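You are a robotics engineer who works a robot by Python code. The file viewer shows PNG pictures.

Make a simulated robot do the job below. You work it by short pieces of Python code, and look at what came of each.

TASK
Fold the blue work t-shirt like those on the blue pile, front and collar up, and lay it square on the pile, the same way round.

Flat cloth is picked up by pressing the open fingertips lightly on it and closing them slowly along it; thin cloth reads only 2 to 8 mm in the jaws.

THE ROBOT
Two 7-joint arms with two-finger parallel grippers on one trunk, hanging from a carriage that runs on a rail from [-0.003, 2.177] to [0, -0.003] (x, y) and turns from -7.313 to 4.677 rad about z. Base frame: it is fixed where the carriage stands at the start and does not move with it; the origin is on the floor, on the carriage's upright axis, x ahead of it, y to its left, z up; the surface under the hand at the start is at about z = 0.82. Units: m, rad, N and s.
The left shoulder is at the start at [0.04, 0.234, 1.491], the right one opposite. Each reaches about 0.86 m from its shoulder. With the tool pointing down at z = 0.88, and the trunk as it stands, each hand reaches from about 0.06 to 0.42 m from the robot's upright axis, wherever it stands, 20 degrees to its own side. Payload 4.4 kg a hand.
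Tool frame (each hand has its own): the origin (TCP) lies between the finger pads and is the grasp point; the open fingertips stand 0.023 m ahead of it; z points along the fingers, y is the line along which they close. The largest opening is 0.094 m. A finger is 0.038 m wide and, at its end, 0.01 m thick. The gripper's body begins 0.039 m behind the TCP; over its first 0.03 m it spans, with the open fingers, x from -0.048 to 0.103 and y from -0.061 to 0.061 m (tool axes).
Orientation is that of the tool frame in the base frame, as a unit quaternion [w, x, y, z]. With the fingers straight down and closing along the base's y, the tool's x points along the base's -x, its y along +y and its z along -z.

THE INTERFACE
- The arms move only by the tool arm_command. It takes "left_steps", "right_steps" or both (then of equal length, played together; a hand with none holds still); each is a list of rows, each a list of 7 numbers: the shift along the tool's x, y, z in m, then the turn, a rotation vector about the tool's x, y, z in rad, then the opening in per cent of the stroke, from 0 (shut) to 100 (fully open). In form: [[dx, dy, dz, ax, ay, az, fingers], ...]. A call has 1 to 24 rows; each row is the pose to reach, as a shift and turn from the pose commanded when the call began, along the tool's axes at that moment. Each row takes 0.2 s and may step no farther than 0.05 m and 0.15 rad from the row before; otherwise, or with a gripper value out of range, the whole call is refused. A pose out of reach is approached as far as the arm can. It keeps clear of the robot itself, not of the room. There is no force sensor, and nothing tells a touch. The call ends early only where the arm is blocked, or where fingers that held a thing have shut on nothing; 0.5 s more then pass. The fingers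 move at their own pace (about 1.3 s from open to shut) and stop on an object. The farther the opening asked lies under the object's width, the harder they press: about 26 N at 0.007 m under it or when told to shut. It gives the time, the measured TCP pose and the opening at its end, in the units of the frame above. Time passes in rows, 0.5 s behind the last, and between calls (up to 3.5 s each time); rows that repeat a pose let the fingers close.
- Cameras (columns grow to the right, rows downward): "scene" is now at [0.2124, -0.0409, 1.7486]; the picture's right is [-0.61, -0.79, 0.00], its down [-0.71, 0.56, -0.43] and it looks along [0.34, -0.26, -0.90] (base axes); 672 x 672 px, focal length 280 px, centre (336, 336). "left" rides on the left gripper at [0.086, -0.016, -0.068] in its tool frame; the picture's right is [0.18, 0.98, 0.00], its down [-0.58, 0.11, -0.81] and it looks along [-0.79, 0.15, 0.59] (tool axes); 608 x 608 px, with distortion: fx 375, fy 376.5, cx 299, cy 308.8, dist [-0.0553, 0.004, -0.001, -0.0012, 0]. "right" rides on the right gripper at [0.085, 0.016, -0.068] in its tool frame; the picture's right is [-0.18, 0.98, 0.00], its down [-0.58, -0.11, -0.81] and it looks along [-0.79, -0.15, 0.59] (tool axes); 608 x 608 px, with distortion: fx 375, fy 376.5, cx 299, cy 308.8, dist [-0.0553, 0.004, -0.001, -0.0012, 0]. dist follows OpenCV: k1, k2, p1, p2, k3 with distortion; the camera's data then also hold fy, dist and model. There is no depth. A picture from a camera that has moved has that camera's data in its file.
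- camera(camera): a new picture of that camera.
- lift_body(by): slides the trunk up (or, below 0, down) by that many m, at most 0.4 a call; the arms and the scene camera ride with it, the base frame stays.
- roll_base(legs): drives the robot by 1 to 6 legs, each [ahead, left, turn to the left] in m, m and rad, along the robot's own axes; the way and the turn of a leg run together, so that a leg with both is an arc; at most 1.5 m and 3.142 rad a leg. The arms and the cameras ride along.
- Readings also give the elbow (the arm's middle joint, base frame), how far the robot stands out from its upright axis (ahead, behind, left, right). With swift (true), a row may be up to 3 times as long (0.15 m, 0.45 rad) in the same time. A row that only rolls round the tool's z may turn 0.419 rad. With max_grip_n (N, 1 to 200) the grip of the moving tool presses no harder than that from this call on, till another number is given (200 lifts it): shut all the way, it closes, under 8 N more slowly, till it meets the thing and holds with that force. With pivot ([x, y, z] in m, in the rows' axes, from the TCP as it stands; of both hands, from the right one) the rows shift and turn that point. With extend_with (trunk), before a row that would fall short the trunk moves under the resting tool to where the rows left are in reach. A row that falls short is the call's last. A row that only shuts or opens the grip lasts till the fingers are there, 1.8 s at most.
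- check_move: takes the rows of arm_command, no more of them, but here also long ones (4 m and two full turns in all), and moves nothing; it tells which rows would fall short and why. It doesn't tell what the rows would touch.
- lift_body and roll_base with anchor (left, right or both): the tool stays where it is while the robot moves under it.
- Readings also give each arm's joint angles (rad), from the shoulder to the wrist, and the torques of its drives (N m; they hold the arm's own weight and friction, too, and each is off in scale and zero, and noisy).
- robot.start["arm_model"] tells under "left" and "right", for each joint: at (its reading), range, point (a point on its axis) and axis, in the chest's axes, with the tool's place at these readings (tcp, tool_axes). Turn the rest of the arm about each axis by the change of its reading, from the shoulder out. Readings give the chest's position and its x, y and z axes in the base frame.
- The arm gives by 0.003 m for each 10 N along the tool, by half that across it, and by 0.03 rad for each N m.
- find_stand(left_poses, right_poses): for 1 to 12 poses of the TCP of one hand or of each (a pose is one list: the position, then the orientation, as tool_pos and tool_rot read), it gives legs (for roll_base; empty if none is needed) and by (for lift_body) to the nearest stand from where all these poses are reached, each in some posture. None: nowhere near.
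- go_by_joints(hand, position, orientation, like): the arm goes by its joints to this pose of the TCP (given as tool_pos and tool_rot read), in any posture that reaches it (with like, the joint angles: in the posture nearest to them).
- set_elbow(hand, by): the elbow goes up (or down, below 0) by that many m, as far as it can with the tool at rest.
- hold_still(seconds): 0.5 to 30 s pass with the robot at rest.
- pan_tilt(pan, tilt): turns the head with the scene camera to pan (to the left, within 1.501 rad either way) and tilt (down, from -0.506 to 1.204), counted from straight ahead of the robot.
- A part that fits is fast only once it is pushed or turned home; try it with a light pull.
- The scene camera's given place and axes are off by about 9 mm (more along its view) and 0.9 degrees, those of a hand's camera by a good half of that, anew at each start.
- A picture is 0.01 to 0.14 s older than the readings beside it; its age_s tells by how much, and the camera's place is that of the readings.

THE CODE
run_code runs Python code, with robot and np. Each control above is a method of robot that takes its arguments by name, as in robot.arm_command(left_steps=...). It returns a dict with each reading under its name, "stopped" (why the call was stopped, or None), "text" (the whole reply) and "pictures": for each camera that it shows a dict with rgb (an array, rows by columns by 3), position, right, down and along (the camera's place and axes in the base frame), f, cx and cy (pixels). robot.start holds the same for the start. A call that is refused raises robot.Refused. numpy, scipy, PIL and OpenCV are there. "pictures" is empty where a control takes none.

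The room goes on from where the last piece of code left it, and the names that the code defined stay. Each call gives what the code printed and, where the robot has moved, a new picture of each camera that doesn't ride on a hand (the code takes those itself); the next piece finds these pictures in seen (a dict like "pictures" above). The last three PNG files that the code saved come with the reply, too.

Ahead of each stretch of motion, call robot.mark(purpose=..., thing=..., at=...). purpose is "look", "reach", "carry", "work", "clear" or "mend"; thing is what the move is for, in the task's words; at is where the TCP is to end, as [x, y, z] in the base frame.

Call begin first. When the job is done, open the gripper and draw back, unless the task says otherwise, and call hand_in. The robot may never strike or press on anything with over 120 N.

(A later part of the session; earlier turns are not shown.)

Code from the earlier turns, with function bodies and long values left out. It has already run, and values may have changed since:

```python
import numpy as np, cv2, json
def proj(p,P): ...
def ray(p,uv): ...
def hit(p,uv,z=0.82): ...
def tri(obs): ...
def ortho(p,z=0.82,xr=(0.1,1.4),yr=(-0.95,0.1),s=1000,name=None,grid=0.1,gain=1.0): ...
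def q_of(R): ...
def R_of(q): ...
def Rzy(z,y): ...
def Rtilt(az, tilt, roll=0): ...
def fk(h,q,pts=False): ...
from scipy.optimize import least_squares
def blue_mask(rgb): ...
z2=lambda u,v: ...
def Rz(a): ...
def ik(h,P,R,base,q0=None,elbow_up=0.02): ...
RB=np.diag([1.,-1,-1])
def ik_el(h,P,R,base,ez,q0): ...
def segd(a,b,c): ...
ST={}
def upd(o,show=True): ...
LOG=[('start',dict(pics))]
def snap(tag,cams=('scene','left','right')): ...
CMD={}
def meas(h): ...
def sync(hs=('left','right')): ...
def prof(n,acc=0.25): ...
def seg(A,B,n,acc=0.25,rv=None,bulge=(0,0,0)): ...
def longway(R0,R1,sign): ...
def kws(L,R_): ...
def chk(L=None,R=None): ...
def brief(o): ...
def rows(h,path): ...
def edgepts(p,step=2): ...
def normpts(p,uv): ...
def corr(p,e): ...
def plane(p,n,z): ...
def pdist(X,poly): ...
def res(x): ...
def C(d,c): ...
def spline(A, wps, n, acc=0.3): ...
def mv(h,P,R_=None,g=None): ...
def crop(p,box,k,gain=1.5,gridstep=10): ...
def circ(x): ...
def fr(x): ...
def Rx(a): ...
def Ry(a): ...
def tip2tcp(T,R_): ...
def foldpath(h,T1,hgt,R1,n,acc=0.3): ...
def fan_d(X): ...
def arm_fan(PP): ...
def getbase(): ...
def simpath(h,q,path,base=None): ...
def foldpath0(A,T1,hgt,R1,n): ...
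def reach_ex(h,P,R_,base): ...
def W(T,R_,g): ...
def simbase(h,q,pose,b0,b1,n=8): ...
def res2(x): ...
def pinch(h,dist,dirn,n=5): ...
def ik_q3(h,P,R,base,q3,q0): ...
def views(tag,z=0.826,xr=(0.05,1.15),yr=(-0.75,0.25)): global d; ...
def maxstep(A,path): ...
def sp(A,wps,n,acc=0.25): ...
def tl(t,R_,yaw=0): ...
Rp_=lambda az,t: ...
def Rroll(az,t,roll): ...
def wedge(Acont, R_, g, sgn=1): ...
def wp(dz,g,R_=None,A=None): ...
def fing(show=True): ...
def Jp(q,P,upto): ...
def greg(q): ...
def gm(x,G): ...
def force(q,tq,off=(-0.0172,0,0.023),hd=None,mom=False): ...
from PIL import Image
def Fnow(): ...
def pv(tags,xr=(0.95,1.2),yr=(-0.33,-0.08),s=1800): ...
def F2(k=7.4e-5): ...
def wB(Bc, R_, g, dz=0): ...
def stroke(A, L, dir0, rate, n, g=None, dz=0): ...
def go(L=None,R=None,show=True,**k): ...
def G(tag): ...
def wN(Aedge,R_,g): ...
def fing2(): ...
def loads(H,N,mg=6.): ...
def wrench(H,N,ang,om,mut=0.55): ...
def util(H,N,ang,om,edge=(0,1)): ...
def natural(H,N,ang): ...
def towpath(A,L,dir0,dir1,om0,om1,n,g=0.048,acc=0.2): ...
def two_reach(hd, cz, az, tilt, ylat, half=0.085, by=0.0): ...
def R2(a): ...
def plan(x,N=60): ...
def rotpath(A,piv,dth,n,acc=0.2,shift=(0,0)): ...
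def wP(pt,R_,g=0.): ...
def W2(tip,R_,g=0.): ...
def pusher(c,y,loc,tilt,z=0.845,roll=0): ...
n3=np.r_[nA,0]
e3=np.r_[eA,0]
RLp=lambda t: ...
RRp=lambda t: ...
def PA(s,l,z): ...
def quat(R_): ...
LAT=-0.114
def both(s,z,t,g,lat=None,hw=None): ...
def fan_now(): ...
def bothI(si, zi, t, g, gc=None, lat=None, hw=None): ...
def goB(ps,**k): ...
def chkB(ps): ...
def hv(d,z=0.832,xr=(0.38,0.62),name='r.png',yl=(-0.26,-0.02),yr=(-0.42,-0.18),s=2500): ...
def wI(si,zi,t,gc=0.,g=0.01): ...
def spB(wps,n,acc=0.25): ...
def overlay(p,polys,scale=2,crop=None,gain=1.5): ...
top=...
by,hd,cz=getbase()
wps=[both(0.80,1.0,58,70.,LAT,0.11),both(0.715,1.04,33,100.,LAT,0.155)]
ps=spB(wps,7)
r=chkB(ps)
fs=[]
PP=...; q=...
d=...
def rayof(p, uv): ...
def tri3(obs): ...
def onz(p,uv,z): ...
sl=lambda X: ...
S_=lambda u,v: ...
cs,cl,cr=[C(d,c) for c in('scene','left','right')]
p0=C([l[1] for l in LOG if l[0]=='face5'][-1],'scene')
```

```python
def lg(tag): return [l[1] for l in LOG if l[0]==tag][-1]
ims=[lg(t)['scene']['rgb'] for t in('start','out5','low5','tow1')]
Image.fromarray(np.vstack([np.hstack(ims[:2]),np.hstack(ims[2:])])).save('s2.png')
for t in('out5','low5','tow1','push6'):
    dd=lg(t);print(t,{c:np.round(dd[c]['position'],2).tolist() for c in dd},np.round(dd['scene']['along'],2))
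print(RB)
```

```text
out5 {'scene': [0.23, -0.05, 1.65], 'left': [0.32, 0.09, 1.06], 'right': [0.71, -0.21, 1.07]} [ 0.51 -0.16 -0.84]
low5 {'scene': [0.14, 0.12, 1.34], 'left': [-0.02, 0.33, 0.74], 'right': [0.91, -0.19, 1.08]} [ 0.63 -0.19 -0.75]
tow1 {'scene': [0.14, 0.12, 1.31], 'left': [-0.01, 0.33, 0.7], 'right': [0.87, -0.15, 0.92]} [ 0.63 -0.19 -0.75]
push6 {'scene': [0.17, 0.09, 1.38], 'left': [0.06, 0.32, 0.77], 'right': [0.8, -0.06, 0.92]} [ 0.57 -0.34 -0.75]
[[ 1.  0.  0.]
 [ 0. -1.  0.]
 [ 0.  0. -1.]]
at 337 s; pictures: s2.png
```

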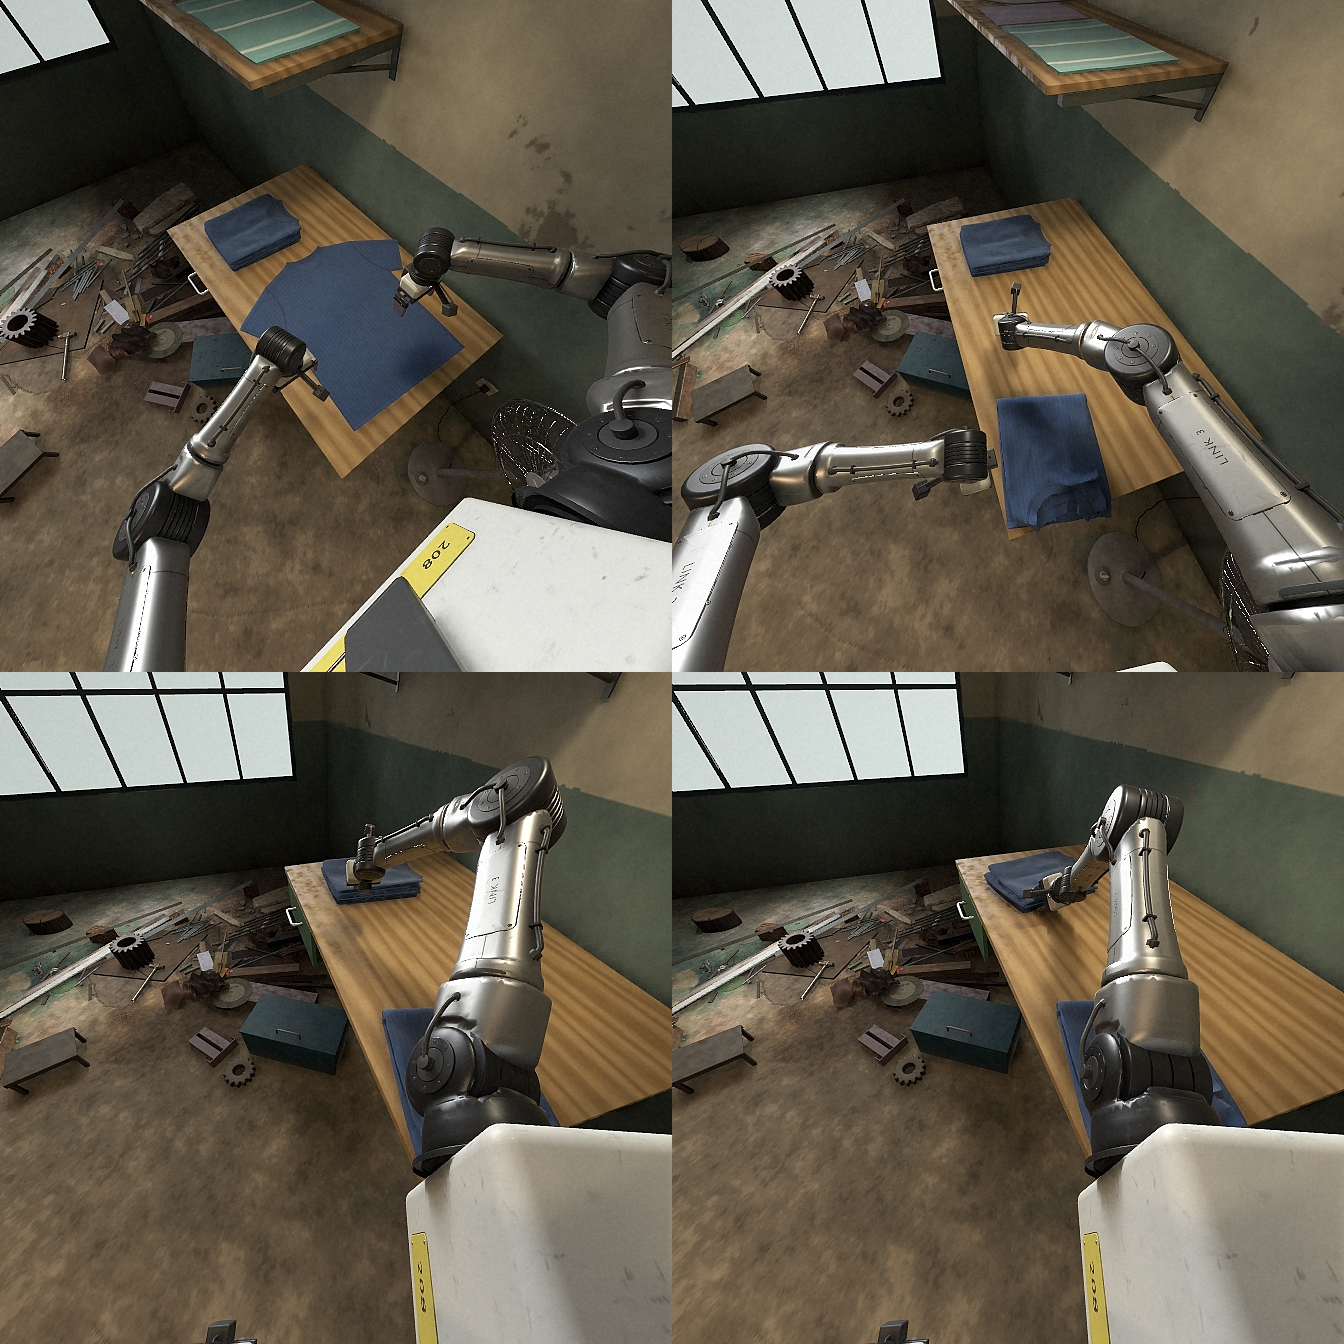

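```python
GO=0.0925
def wF(pt,az,t,side):
    # open jaws; back edge of the left (side=-1) or right (side=+1) fingertip at pt; side=0: middle between the tips
    R_=Rp_(az,t);return (np.array(pt,float)-R_@np.array([0,side*(GO/2+0.01),0.023]),R_,100.)
mid=(PA(0.78,-0.30,1.02),Rp_(3,45),100.)
q=np.array(ST['right_joint angles'])
for h_ in(-20,-10,0,10,20,30,35):
    s=''
    for ez in(1.14,1.25):
        q_,e1,e2,PP=ik_el('right',mid[0],mid[1],(0,np.radians(h_),1.10),ez,q)
        s+=' el %s fan %.3f q %s e %.3f|'%(np.round(PP[3],2),arm_fan(PP),np.round(q_,2),e1)
        if ez==1.14: qn=q_
    q=qn;print(h_,round(reach_ex('right',mid[0],mid[1],(0,np.radians(h_),1.10)),3),s)
tests=[wF(PA(0.875,-0.272,0.8575),12,50,-1),wF(PA(0.885,-0.195,0.8575),12,50,-1),wF(PA(0.645,0.07,0.84),-30,50,1),wF([0.60,-0.19,0.84],-15,50,1),wF([0.66,-0.33,0.84],-3,50,1),wF([0.76,-0.43,0.84],-3,50,1),wF([0.85,-0.42,0.84],-3,50,1),wF([0.92,-0.33,0.84],-3,60,0)]
for h_ in(25,32):
    print(h_);q=qn
    for p in tests:
        q,e1,e2,PP=ik_el('right',p[0],p[1],(0,np.radians(h_),1.10),1.16,q)
        print('  ex %.3f el %s fan %.3f q %s e %.3f'%(reach_ex('right',p[0],p[1],(0,np.radians(h_),1.10)),np.round(PP[3],2),arm_fan(PP),np.round(q,2),e1))
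```

```text
-20 0.665  el [ 0.24 -0.48  1.14] fan 0.117 q [ 1.69  0.45 -1.73  0.94  1.57 -0.75 -2.95] e 0.009| el [ 0.24 -0.48  1.14] fan 0.117 q [ 1.69  0.45 -1.74  0.94  1.58 -0.75 -2.95] e 0.009|
-10 0.626  el [ 0.25 -0.51  1.14] fan 0.119 q [ 1.73  0.73 -1.76  1.13  1.56 -0.77 -2.92] e 0.000| el [ 0.25 -0.5   1.19] fan 0.131 q [ 1.91  0.67 -2.15  1.13  1.84 -0.59 -2.95] e 0.000|
0 0.589  el [ 0.25 -0.54  1.14] fan 0.129 q [ 1.79  1.03 -1.82  1.33  1.46 -0.78 -2.81] e 0.000| el [ 0.26 -0.51  1.22] fan 0.150 q [ 2.18  0.88 -2.52  1.33  1.84 -0.48 -2.85] e 0.000|
10 0.558  el [ 0.26 -0.55  1.14] fan 0.144 q [ 2.01  1.31 -2.03  1.49  1.41 -0.8  -2.75] e 0.000| el [ 0.26 -0.54  1.18] fan 0.154 q [ 2.35  1.22 -2.52  1.49  1.54 -0.65 -2.73] e 0.000|
20 0.533  el [ 0.26 -0.55  1.14] fan 0.162 q [ 0.43  1.69 -0.45  1.6   1.4  -0.8  -2.75] e 0.000| el [ 0.27 -0.51  1.25] fan 0.196 q [-0.07  2.02 -0.36  1.6   1.75 -0.4  -2.76] e 0.000|
30 0.518  el [ 0.26 -0.54  1.14] fan 0.178 q [ 1.24  1.91 -1.28  1.67  1.44 -0.79 -2.8 ] e 0.000| el [ 0.27 -0.51  1.25] fan 0.217 q [ 0.49  2.08 -0.94  1.67  1.76 -0.4  -2.82] e 0.000|
35 0.513  el [ 0.25 -0.53  1.14] fan 0.186 q [ 1.33  2.04 -1.37  1.69  1.46 -0.78 -2.84] e 0.000| el [ 0.27 -0.5   1.25] fan 0.227 q [ 0.68  2.15 -1.15  1.69  1.8  -0.39 -2.88] e 0.000|
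25
  ex 0.647 el [ 0.34 -0.51  1.1 ] fan 0.217 q [ 2.04  1.49 -2.52  1.21  1.54 -0.24 -2.95] e 0.022
  ex 0.634 el [ 0.38 -0.48  1.1 ] fan 0.235 q [ 1.7   1.39 -2.14  1.19  1.57 -0.28 -2.95] e 0.011
  ex 0.496 el [ 0.51 -0.21  1.16] fan 0.277 q [ 1.82  0.54 -2.36  1.76  0.94 -1.44 -0.77] e 0.000
  ex 0.383 el [ 0.47 -0.36  1.16] fan 0.277 q [ 1.93  0.92 -2.5   2.18  0.55 -1.39 -0.87] e 0.000
  ex 0.417 el [ 0.35 -0.5   1.1 ] fan 0.221 q [ 2.04  1.46 -2.52  2.06  0.37 -0.94 -1.49] e 0.000
  ex 0.535 el [ 0.36 -0.5   1.11] fan 0.228 q [ 2.03  1.42 -2.52  1.6   0.61 -0.55 -1.76] e 0.000
  ex 0.615 el [ 0.44 -0.42  1.13] fan 0.266 q [ 1.85  1.12 -2.52  1.19  0.92 -0.33 -1.84] e 0.000
  ex 0.659 el [ 0.48 -0.35  1.1 ] fan 0.277 q [ 1.66  0.9  -2.52  0.89  0.41 -0.21 -1.18] e 0.000
32
  ex 0.639 el [ 0.35 -0.5   1.11] fan 0.237 q [ 0.86  1.69 -1.4   1.27  1.57 -0.18 -2.95] e 0.022
  ex 0.623 el [ 0.38 -0.48  1.1 ] fan 0.253 q [ 0.06  1.62 -0.52  1.25  1.57 -0.26 -2.95] e 0.011
  ex 0.469 el [ 0.53 -0.22  1.16] fan 0.306 q [ 1.85  0.72 -2.4   1.86  0.9  -1.49 -0.73] e 0.000
  ex 0.358 el [ 0.48 -0.37  1.14] fan 0.301 q [ 1.94  1.15 -2.52  2.26  0.48 -1.47 -0.92] e 0.000
  ex 0.400 el [ 0.37 -0.48  1.16] fan 0.257 q [ 0.02  1.78 -0.65  2.12  0.27 -0.87 -1.24] e 0.000
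  ex 0.520 el [ 0.39 -0.47  1.16] fan 0.263 q [-0.16  1.79 -0.51  1.66  0.42 -0.45 -1.41] e 0.000
  ex 0.599 el [ 0.43 -0.43  1.11] fan 0.282 q [ 1.96  1.36 -2.52  1.29  0.86 -0.39 -1.92] e 0.000
  ex 0.641 el [ 0.49 -0.36  1.1 ] fan 0.302 q [ 1.74  1.13 -2.52  1.03  0.31 -0.26 -1.17] e 0.000
at 337 s; pictures: none, as the robot has not moved
```

```python
cur=CMD['right']
for ez0 in(1.08,1.141,1.2):
    q=np.array(ST['right_joint angles']);s=''
    for h_ in(-20,-10,0,10,20,30):
        q,e1,e2,PP=ik_el('right',cur[0],cur[1],(0,np.radians(h_),1.10),ez0,q);s+=' %.3f'%arm_fan(PP)
    print(ez0,s,np.round(PP[3],2),np.round(q,2))
    if ez0==1.141: qn=q
def wS(pt,az,t,roll=90):
    # shut tips; the left end of their upper edge at pt
    R_=Rroll(az,t,roll);return (np.array(pt,float)-R_@np.array([-0.019,-0.01,0.023]),R_,0.)
R_=Rroll(40,35,90);print(np.round(R_,2))
tests=[wS(PA(0.875,-0.28,0.95),35,35),wS(PA(0.875,-0.272,0.859),40,35),wS(PA(0.885,-0.195,0.859),50,35),wF(PA(0.645,0.07,0.84),-30,50,1)]
for h_ in(25,30,35):
    print(h_);q=qn
    for p in tests:
        q,e1,e2,PP=ik_el('right',p[0],p[1],(0,np.radians(h_),1.10),1.14,q)
        print('  ex %.3f el %s fan %.3f q %s e %.3f'%(reach_ex('right',p[0],p[1],(0,np.radians(h_),1.10)),np.round(PP[3],2),arm_fan(PP),np.round(q,2),e1))
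```

```text
1.08  0.112 0.114 0.126 0.143 0.161 0.175 [ 0.27 -0.54  1.08] [ 1.83  1.88 -1.53  1.9   1.19 -1.45 -0.83]
1.141  0.113 0.114 0.127 0.145 0.163 0.177 [ 0.25 -0.54  1.14] [ 1.28  1.92 -1.16  1.9   1.3  -1.25 -0.76]
1.2  0.122 0.125 0.136 0.154 0.172 0.189 [ 0.25 -0.53  1.2 ] [ 0.88  2.   -0.94  1.9   1.4  -1.06 -0.72]
[[ 0.64 -0.63  0.44]
 [-0.77 -0.53  0.37]
 [ 0.   -0.57 -0.82]]
25
  ex 0.673 el [ 0.39 -0.47  1.14] fan 0.247 q [ 2.09  1.29 -2.47  0.76  2.47 -1.01 -2.56] e 0.000
  ex 0.687 el [ 0.42 -0.44  1.1 ] fan 0.258 q [ 1.68  1.21 -2.37  0.6   2.81 -0.97 -2.85] e 0.000
  ex 0.697 el [ 0.46 -0.39  1.08] fan 0.272 q [ 1.56  1.05 -2.23  0.45  2.81 -1.08 -2.93] e 0.000
  ex 0.496 el [ 0.51 -0.23  1.14] fan 0.277 q [ 1.76  0.59 -2.25  1.76  0.88 -1.51 -0.82] e 0.000
30
  ex 0.666 el [ 0.39 -0.47  1.12] fan 0.255 q [ 2.32  1.46 -2.52  0.83  2.23 -1.06 -2.49] e 0.000
  ex 0.680 el [ 0.42 -0.44  1.1 ] fan 0.270 q [ 1.85  1.35 -2.52  0.69  2.78 -0.94 -2.85] e 0.000
  ex 0.687 el [ 0.46 -0.4   1.09] fan 0.286 q [ 1.68  1.21 -2.35  0.6   2.81 -1.02 -2.93] e 0.000
  ex 0.477 el [ 0.52 -0.23  1.14] fan 0.298 q [ 1.77  0.71 -2.28  1.83  0.86 -1.54 -0.79] e 0.000
35
  ex 0.662 el [ 0.39 -0.47  1.14] fan 0.271 q [ 0.31  1.71 -0.65  0.87  2.4  -1.01 -2.55] e 0.000
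  ex 0.676 el [ 0.42 -0.45  1.09] fan 0.280 q [ 2.02  1.53 -2.52  0.74  2.56 -0.96 -2.79] e 0.000
  ex 0.680 el [ 0.46 -0.41  1.1 ] fan 0.300 q [ 1.85  1.36 -2.52  0.69  2.8  -0.99 -2.94] e 0.000
  ex 0.457 el [ 0.54 -0.23  1.14] fan 0.317 q [ 1.8   0.84 -2.31  1.91  0.84 -1.57 -0.77] e 0.000
at 337 s; pictures: none, as the robot has not moved
```

```python
def boxpts(x,y,z,n=9):
    X,Y,Z=np.meshgrid(np.linspace(*x,n),np.linspace(*y,n),np.linspace(*z,n));return np.c_[X.ravel(),Y.ravel(),Z.ravel()]
BODY=np.r_[boxpts((-0.048,0.048),(-0.061,0.061),(-0.10,-0.039),13),boxpts((0.048,0.103),(-0.03,0.03),(-0.09,-0.039),5)]
def clear(p,edge_pt,edge_dir,ztop=0.908):
    # least distance of the gripper's body from the half space left of the edge and under ztop
    X=p[0]+BODY@p[1].T;nrm=np.array([-np.sin(edge_dir),np.cos(edge_dir),0])
    a=-(X-edge_pt)@nrm;b=X[:,2]-ztop
    return np.where((a>0)|(b>0),np.hypot(np.maximum(a,0),np.maximum(b,0)),np.maximum(a,b)).min(),X[:,2].min()
for az,t,ro in[(40,35,90),(50,35,90),(50,25,90),(60,20,90),(35,20,90),(50,25,120),(70,22,120),(50,30,105)]:
    s=''
    for pt,ed in((PA(0.875,-0.272,0.859),-13.3),(PA(0.885,-0.195,0.859),-2)):
        p=wS(pt,az,t,ro);c=clear(p,pt,np.radians(ed))
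        q,e1,e2,PP=ik_el('right',p[0],p[1],(0,np.radians(30),1.10),1.05,[1.5,1.3,-1.6,0.7,1.8,-1.2,-2])
        s+=' clr %.3f ex %.3f q %s e %.3f|'%(c[0],reach_ex('right',p[0],p[1],(0,np.radians(30),1.10)),np.round(q,2),e1)
    print(az,t,ro,s)
```

```text
40 35 90  clr 0.009 ex 0.680 q [ 0.83  1.38 -0.9   0.69  2.07 -1.09 -2.65] e 0.000| clr 0.003 ex 0.668 q [ 0.99  1.34 -1.07  0.82  1.99 -1.   -2.46] e 0.000|
50 35 90  clr 0.014 ex 0.700 q [ 1.07  1.24 -0.98  0.36  2.01 -1.31 -2.95] e 0.000| clr 0.008 ex 0.687 q [ 1.15  1.25 -1.22  0.6   2.11 -1.15 -2.75] e 0.000|
50 25 90  clr 0.012 ex 0.702 q [ 1.15  1.17 -0.85  0.31  1.63 -1.39 -2.89] e 0.000| clr 0.008 ex 0.692 q [ 1.19  1.18 -1.11  0.54  1.8  -1.28 -2.66] e 0.000|
60 20 90  clr 0.013 ex 0.716 q [ 1.15  1.18 -0.88  0.38  1.57 -1.44 -2.95] e 0.012| clr 0.011 ex 0.708 q [ 1.31  1.02 -1.03  0.22  1.57 -1.43 -2.95] e 0.004|
35 20 90  clr 0.007 ex 0.684 q [ 0.99  1.31 -0.9   0.65  1.66 -1.28 -2.41] e 0.000| clr 0.003 ex 0.676 q [ 1.12  1.25 -1.06  0.74  1.63 -1.24 -2.24] e 0.000|
50 25 120  clr 0.011 ex 0.694 q [ 1.06  1.28 -1.    0.51  1.84 -1.32 -2.27] e 0.000| clr 0.005 ex 0.683 q [ 1.13  1.25 -1.12  0.66  1.83 -1.25 -2.09] e 0.000|
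70 22 120  clr 0.015 ex 0.724 q [ 1.36  1.13 -1.57  0.18  2.12 -1.45 -2.75] e 0.015| clr 0.013 ex 0.715 q [ 1.36  1.03 -1.39  0.18  1.93 -1.45 -2.64] e 0.008|
50 30 105  clr 0.013 ex 0.697 q [ 1.1   1.27 -1.09  0.44  1.99 -1.3  -2.62] e 0.000| clr 0.008 ex 0.685 q [ 1.14  1.25 -1.16  0.63  1.96 -1.19 -2.42] e 0.000|
at 337 s; pictures: none, as the robot has not moved
```

```python
robot.mark(purpose='mend',thing='blue pile',at=list(map(float,np.round(wS(PA(0.875,-0.272,0.859),42,33,105)[0],3))))
o=robot.roll_base(legs=[[0,0,float(np.radians(54))]],anchor='right');upd(o,False);sync();brief(o);print(fan_now(),np.degrees(getbase()[1]))
o=robot.pan_tilt(pan=-1.0,tilt=0.85);upd(o,False)
d=snap('ret0')
overlay(C(d,'scene'),[(top,(255,0,0))],2,gain=1.2).save('s2.png')
```

```text
left [0.5208, 0.4913, 1.0394] cmd [0.5208 0.4913 1.0394] w 0.0925 q [1.613, 0.391, -1.428, 1.306, 1.073, -1.429, -0.545] tq [26.18, -0.19, 7.95, -2.17, -0.28, -0.04, 0.26] el [0.139, 0.5101, 1.122]
right [0.6299, -0.4336, 1.04] cmd [ 0.6299 -0.4336  1.04  ] w 0.0925 q [1.827, 1.988, -1.504, 1.916, 1.189, -1.45, -0.862] tq [0.86, -4.11, 9.04, 0.96, -0.54, 0.54, -0.08] el [0.259, -0.536, 1.073]
t 345.3 stopped None chest [-0.0, -0.0003, 1.1026] []
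0.175 33.472346836660535
at 347 s; pictures: scene, s2.png
```

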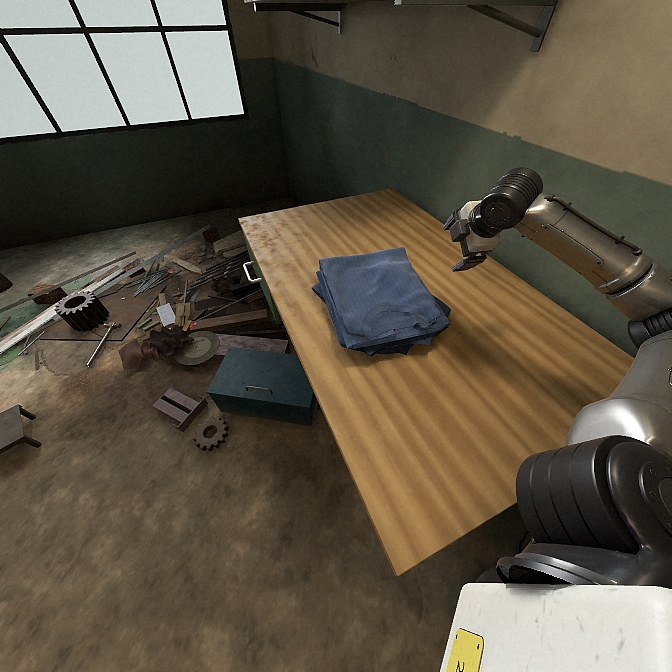

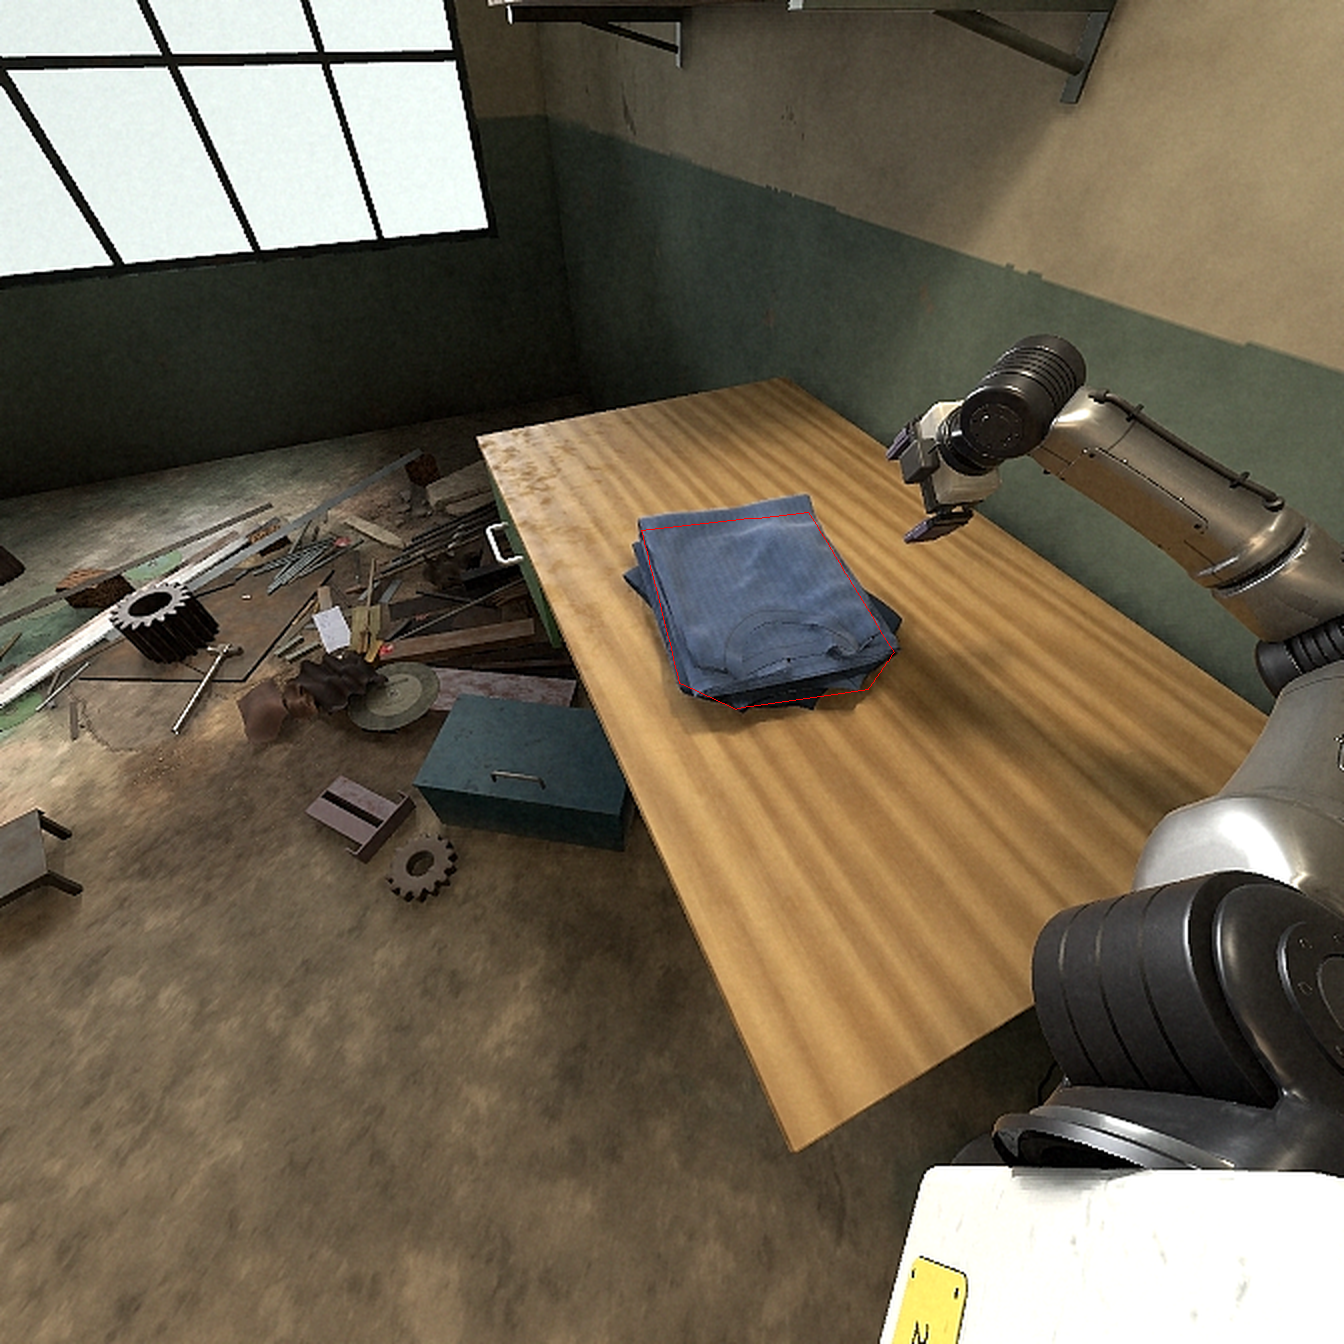

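```python
pA=wS(PA(0.875,-0.273,0.859),42,33,105)
ps=sp(CMD['right'],[wS(PA(0.845,-0.30,0.945),28,33,102),pA],10)
ps=[(p[0],p[1],0.) for p in ps]
r=chk(None,ps)
if 'every row' in r['text']:
    robot.mark(purpose='mend',thing='blue pile',at=list(map(float,np.round(pA[0],3))))
    o=go(None,ps);print(fan_now(),F2())
    d=snap('ret1',('scene','right'))
    overlay(C(d,'scene'),[(top,(255,0,0))],5,(280,190,520,380)).save('s2.png')
    overlay(C(d,'right'),[(top,(255,0,0))],2,gain=2).save('r.png')
```

```text
CHECK every row is in reach
left [0.521, 0.4912, 1.0396] cmd [0.5208 0.4913 1.0394] w 0.0925 q [1.613, 0.391, -1.428, 1.306, 1.073, -1.429, -0.545] tq [25.37, -0.03, 8.16, -2.75, -0.35, 0.03, 0.24] el [0.139, 0.5101, 1.122]
right [0.7807, -0.4937, 0.8705] cmd [ 0.7809 -0.4952  0.8704] w 0.0 q [1.682, 1.491, -2.152, 0.733, 2.503, -0.991, -2.522] tq [10.52, -2.11, 6.36, -3.86, 0.3, 0.45, -0.02] el [0.416, -0.452, 1.092]
t 349.9 stopped None chest [0.0001, -0.0004, 1.1027] ["right joints allow a turn about the tool's z of: [5.585, -0.349]"]
0.276 Fx -1.4 Fy(mast) 0.8 Fy(tq) 0.7 N -0.6
at 350 s; pictures: scene, s2.png, r.png
```

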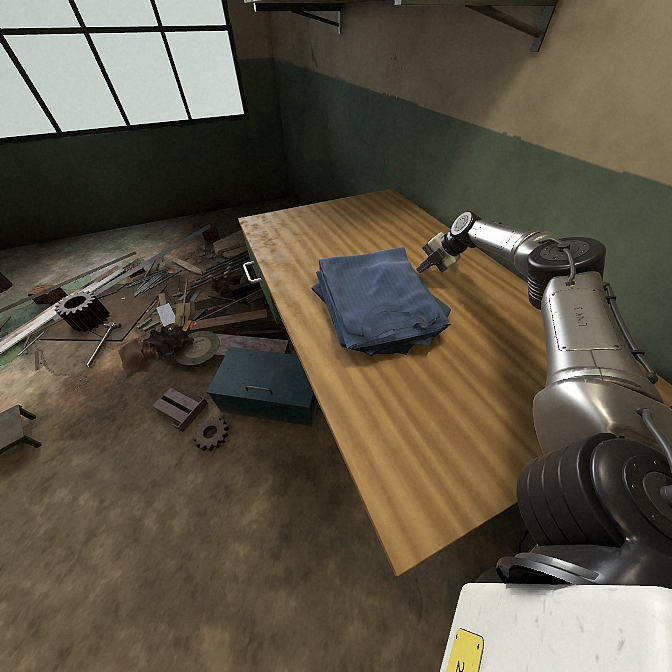

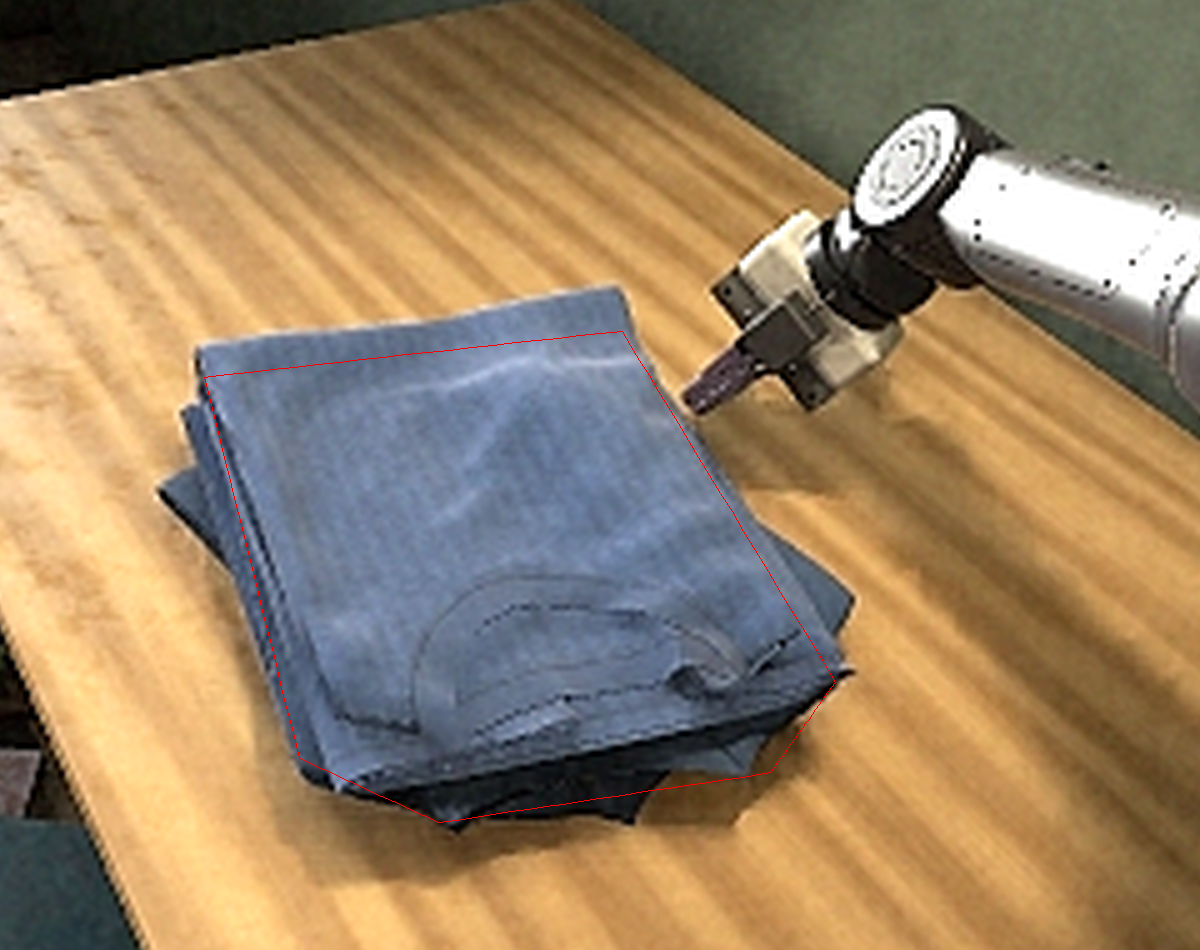

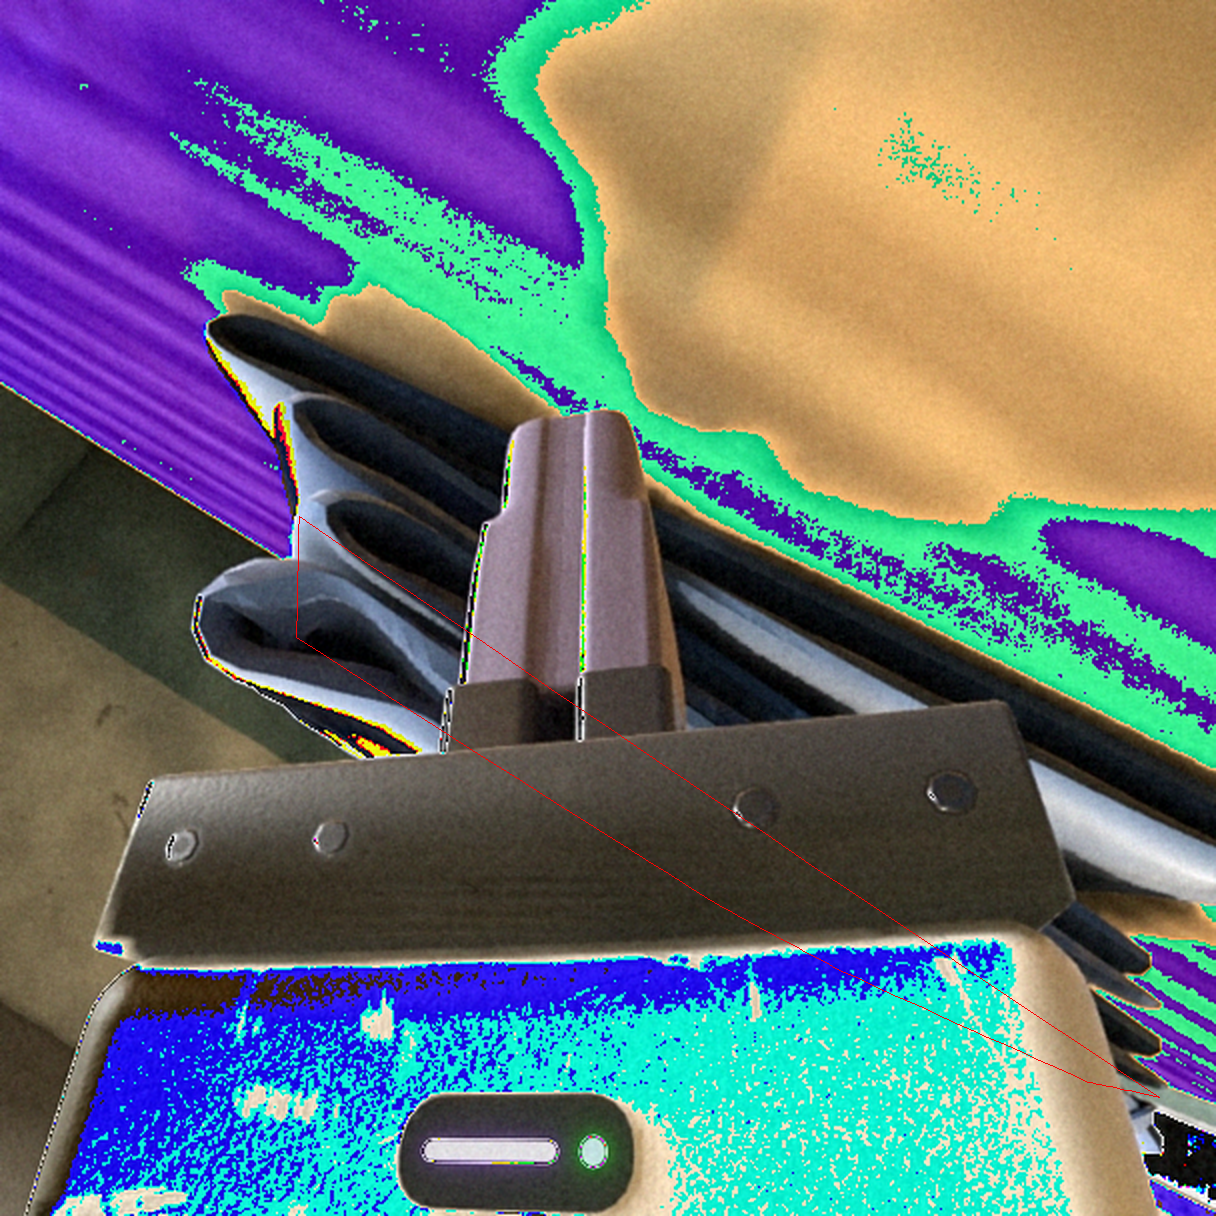

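```python
pB=wS(PA(0.880,-0.201,0.859),48,33,105)
ps=seg(CMD['right'],pB,9)
r=chk(None,ps)
if 'every row' in r['text']:
    robot.mark(purpose='mend',thing='blue pile',at=list(map(float,np.round(pB[0],3))))
    o=go(None,ps);print(fan_now(),F2())
    d=snap('ret2',('scene','right'))
    overlay(C(d,'scene'),[(top,(255,0,0))],5,(280,190,520,380)).save('s2.png')
    overlay(C(d,'right'),[],2,gain=1.8).save('r.png')
```

```text
CHECK every row is in reach
left [0.5213, 0.4905, 1.0394] cmd [0.5208 0.4913 1.0394] w 0.0925 q [1.613, 0.391, -1.428, 1.306, 1.073, -1.429, -0.545] tq [25.21, -0.38, 8.18, -2.33, -0.4, 0.02, 0.22] el [0.139, 0.5101, 1.122]
right [0.8053, -0.4277, 0.8716] cmd [ 0.8053 -0.427   0.8704] w 0.0 q [1.66, 1.412, -2.112, 0.784, 2.468, -0.977, -2.492] tq [13.58, -3.8, 6.51, -1.19, 0.61, -0.12, -0.01] el [0.437, -0.431, 1.094]
t 352.1 stopped None chest [0.0004, -0.001, 1.1028] ["right joints allow a turn about the tool's z of: [5.585, -0.524]"]
0.286 Fx -0.3 Fy(mast) -4.5 Fy(tq) -4.2 N 1.2
at 352 s; pictures: scene, s2.png, r.png
```

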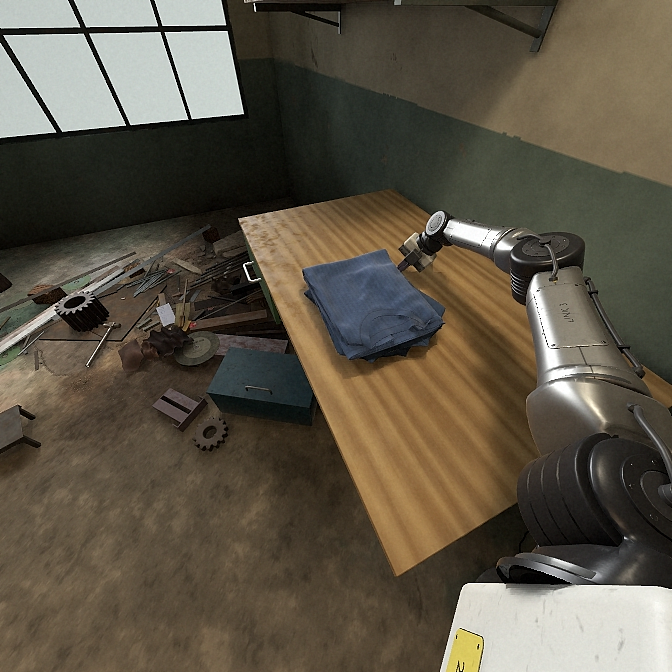

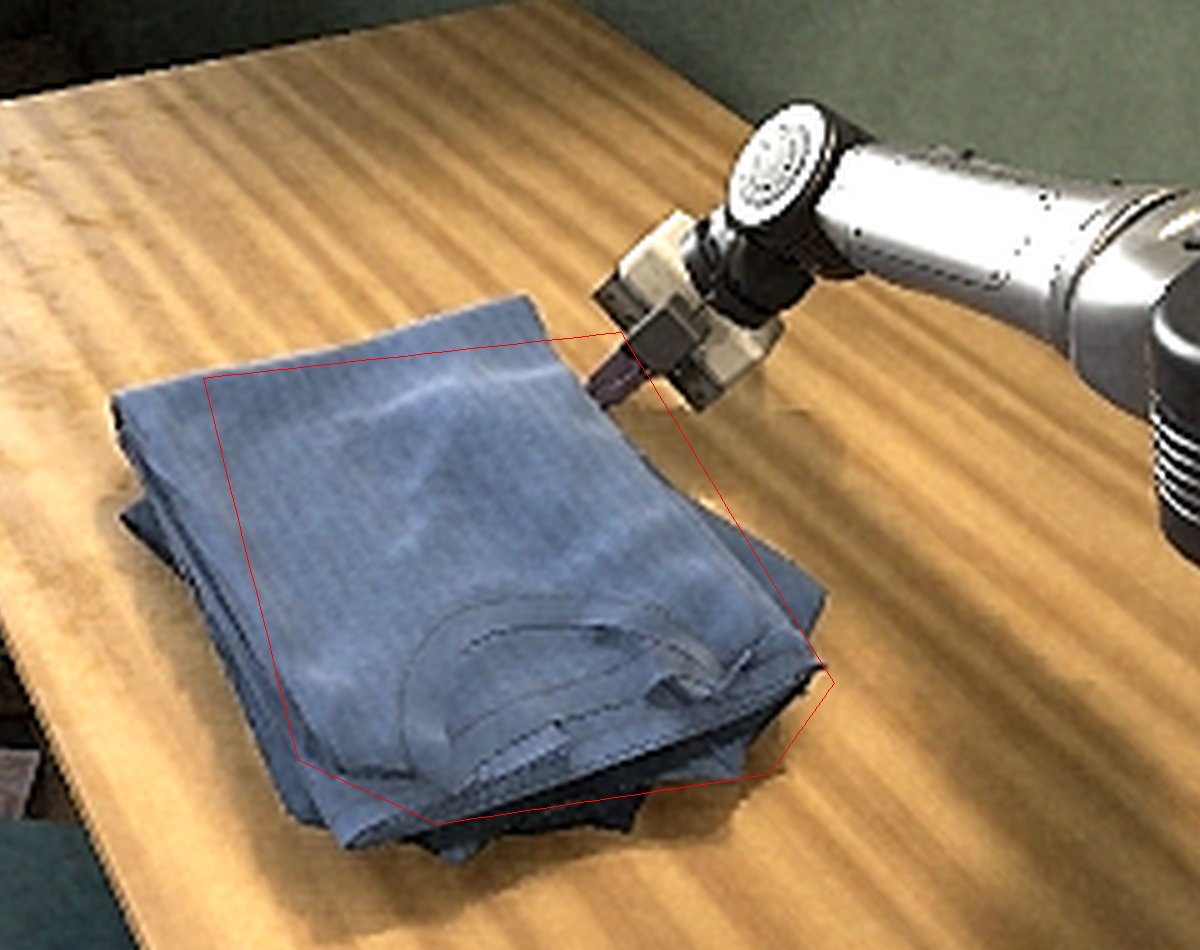

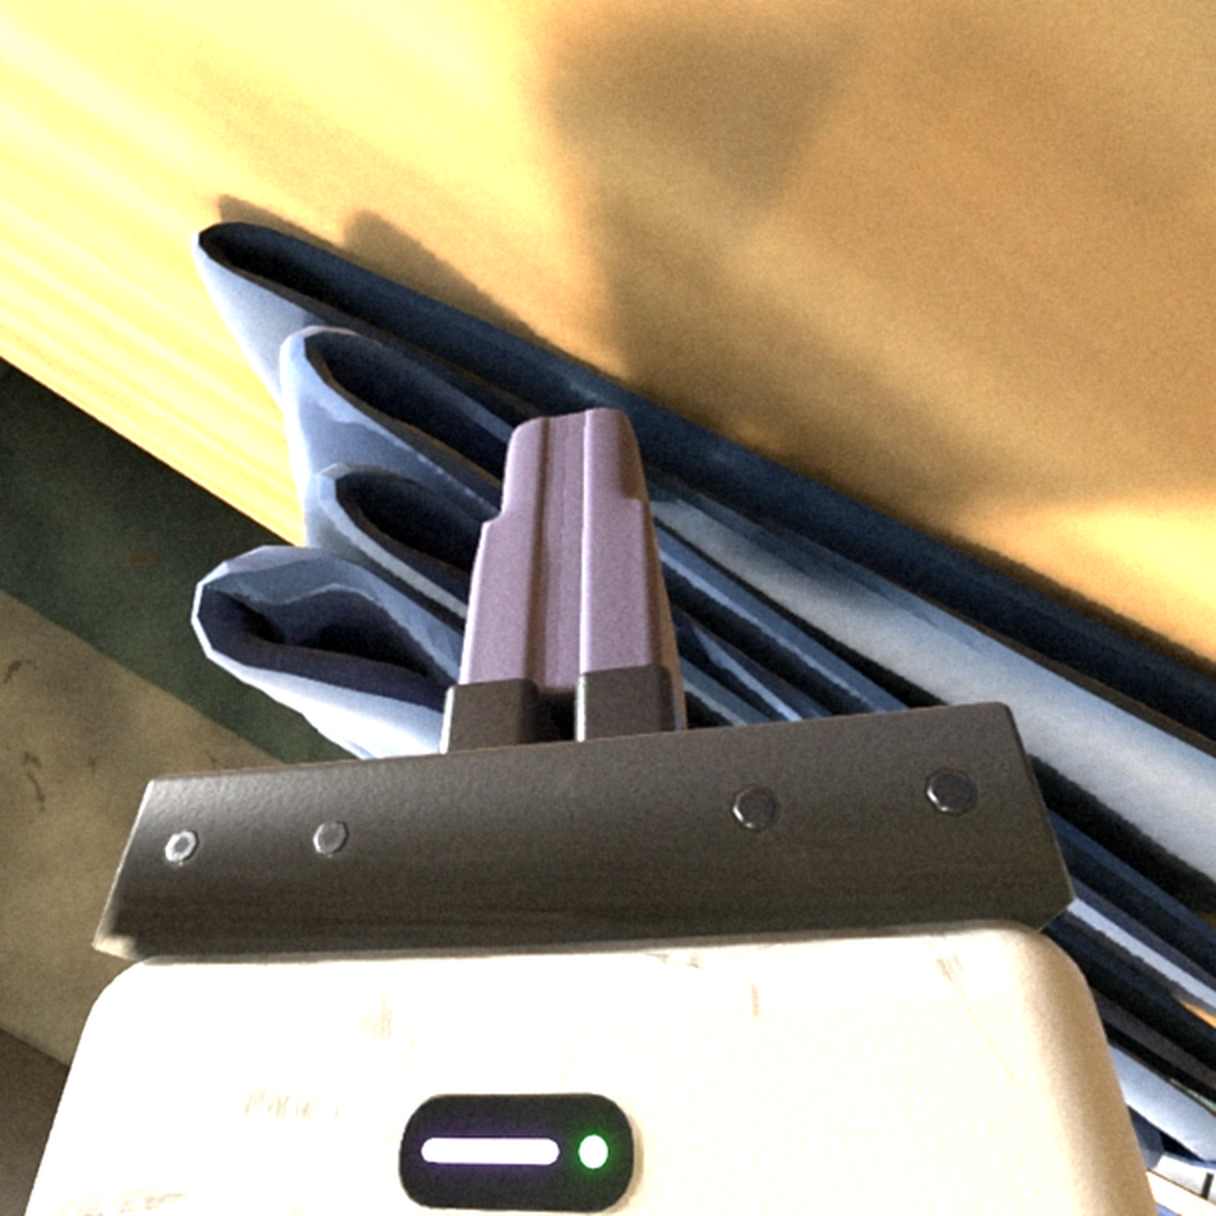

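```python
S2=lambda u,v:(u/5+280-0.5,v/5+190-0.5)
c1=C(G('ret1'),'scene');c2=C(G('ret2'),'scene')
for nm,a,b,z in[('bot foldL',(160,492),(122,515),0.83),('bot shR',(853,597),(827,595),0.838),('bot neck',(635,822),(630,832),0.83),('pk foldL',(198,350),(115,397),0.905),('pk foldR',(620,287),(527,296),0.907),('pk hemR',(853,671),(825,665),0.882),('pk hemL',(335,790),(348,847),0.882),('top neckR',(745,770),(738,775),0.876),('mid shL',(303,775),(288,812),0.857),('neckL',(458,830),(457,862),0.857)]:
    A_=onz(c1,S2(*a),z);B_=onz(c2,S2(*b),z);print(nm,sl(A_),sl(B_),np.round(B_[:2],3))
for tag,pts in(('ret1',[((210,328),0.83),((293,412),0.848),((305,510),0.867)]),('ret2',[((198,243),0.83),((283,348),0.848),((310,490),0.867)])):
    p=C(G(tag),'right')
    for uv,z in pts: print(tag,z,sl(onz(p,(uv[0]/2-0.5,uv[1]/2-0.5),z)))
ortho(c2,z=0.85,xr=(0.45,1.05),yr=(-0.58,0.02),s=1800,name='s2.png',gain=1.8,grid=0.05)
```

```text
bot foldL [0.875 0.058 0.83 ] [0.858 0.082 0.83 ] [ 0.854 -0.117]
bot shR [ 0.701 -0.314  0.838] [ 0.706 -0.301  0.838] [ 0.618 -0.456]
bot neck [ 0.577 -0.142  0.83 ] [ 0.572 -0.139  0.83 ] [ 0.525 -0.267]
pk foldL [0.909 0.025 0.905] [0.872 0.078 0.905] [ 0.867 -0.125]
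pk foldR [ 0.925 -0.242  0.907] [ 0.927 -0.184  0.907] [ 0.86  -0.392]
pk hemR [ 0.61  -0.257  0.882] [ 0.618 -0.246  0.882] [ 0.545 -0.381]
pk hemL [0.584 0.01  0.882] [0.552 0.01  0.882] [ 0.539 -0.117]
top neckR [ 0.565 -0.183  0.876] [ 0.563 -0.179  0.876] [ 0.507 -0.304]
mid shL [0.615 0.018 0.857] [0.595 0.029 0.857] [ 0.585 -0.109]
neckL [ 0.569 -0.047  0.857] [ 0.552 -0.043  0.857] [ 0.527 -0.168]
ret1 0.83 [ 0.986 -0.177  0.83 ]
ret1 0.848 [ 0.944 -0.215  0.848]
ret1 0.867 [ 0.927 -0.216  0.867]
ret2 0.83 [ 0.984 -0.142  0.83 ]
ret2 0.848 [ 0.95  -0.169  0.848]
ret2 0.867 [ 0.928 -0.158  0.867]
at 352 s; pictures: s2.png
```

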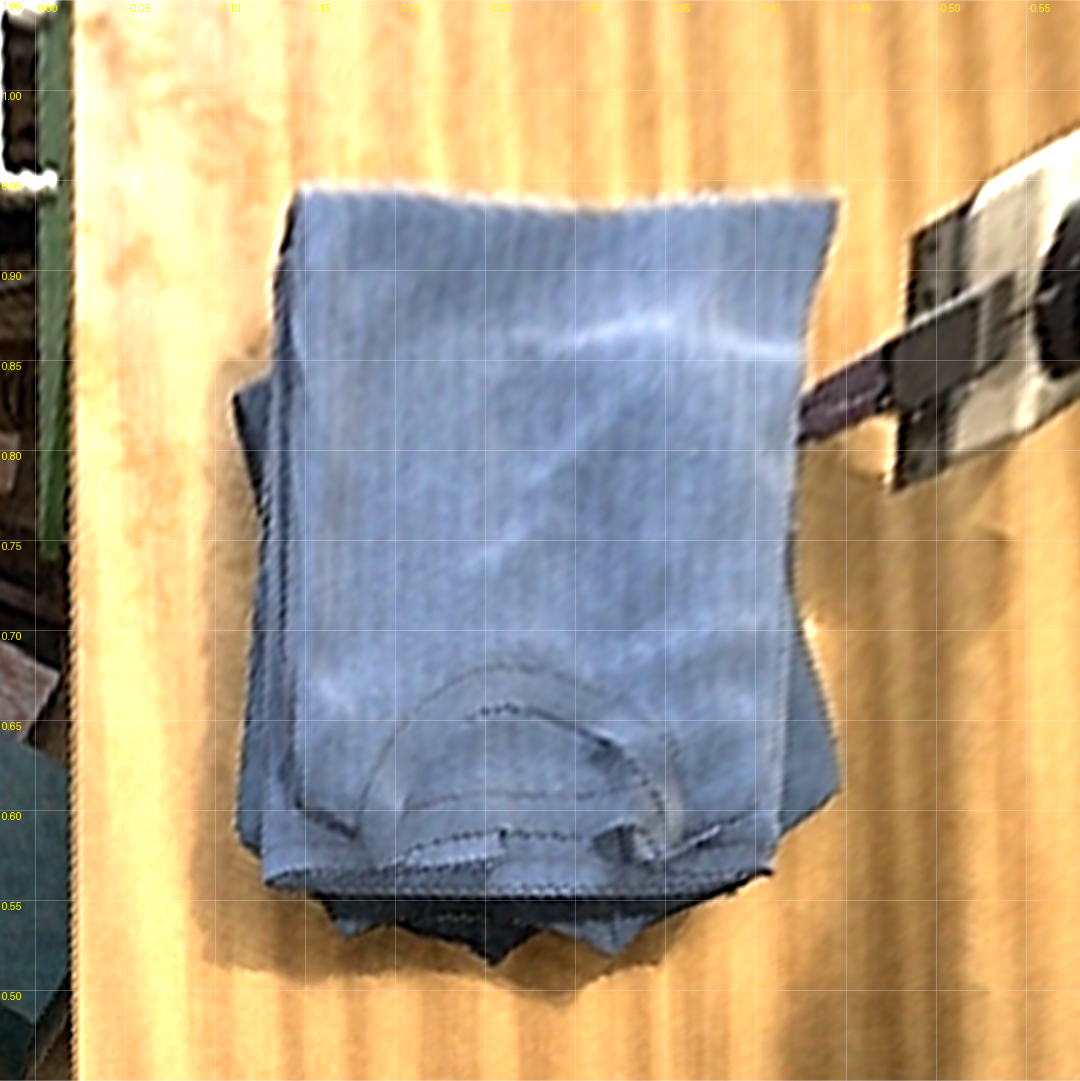

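```python
p=C(G('ret1'),'right')
polys=[]
for z,col in((0.82,(255,0,0)),(0.84,(0,255,0)),(0.86,(255,255,0))):
    polys.append(([PA(0.701,-0.314,z),PA(0.989,-0.192,z)],col))
for z,col in((0.857,(255,0,255)),(0.876,(0,255,255))):
    polys.append(([PA(0.61,-0.249,z),PA(0.923,-0.249,z)],col))
overlay(p,polys,3,(60,100,560,450),gain=2.6).save('r.png')
p5=C(G('lay5'),'right')
for nm,a,b in[('top nose',(208,82),(152,257)),('packet nose',(178,105),(97,310))]:
    X,e=tri3([(p5,a),(p,b)]);print(nm,sl(X),e)
print(sl(np.array(p['position'])))
R_=CMD['right'][1];P_=np.array(ST['right_tool_pos'])
for x in(-0.019,0.019):
    for y in(-0.01,0.01): print(x,y,sl(P_+R_@[x,y,0.023]))
```

```text
top nose [ 0.922 -0.243  0.872] [0.0018, 0.0018]
packet nose [ 0.927 -0.24   0.904] [0.0007, 0.0007]
[ 0.901 -0.411  0.909]
-0.019 -0.01 [ 0.88  -0.202  0.86 ]
-0.019 0.01 [ 0.868 -0.213  0.85 ]
0.019 -0.01 [ 0.908 -0.227  0.855]
0.019 0.01 [ 0.896 -0.238  0.844]
at 352 s; pictures: r.png
```

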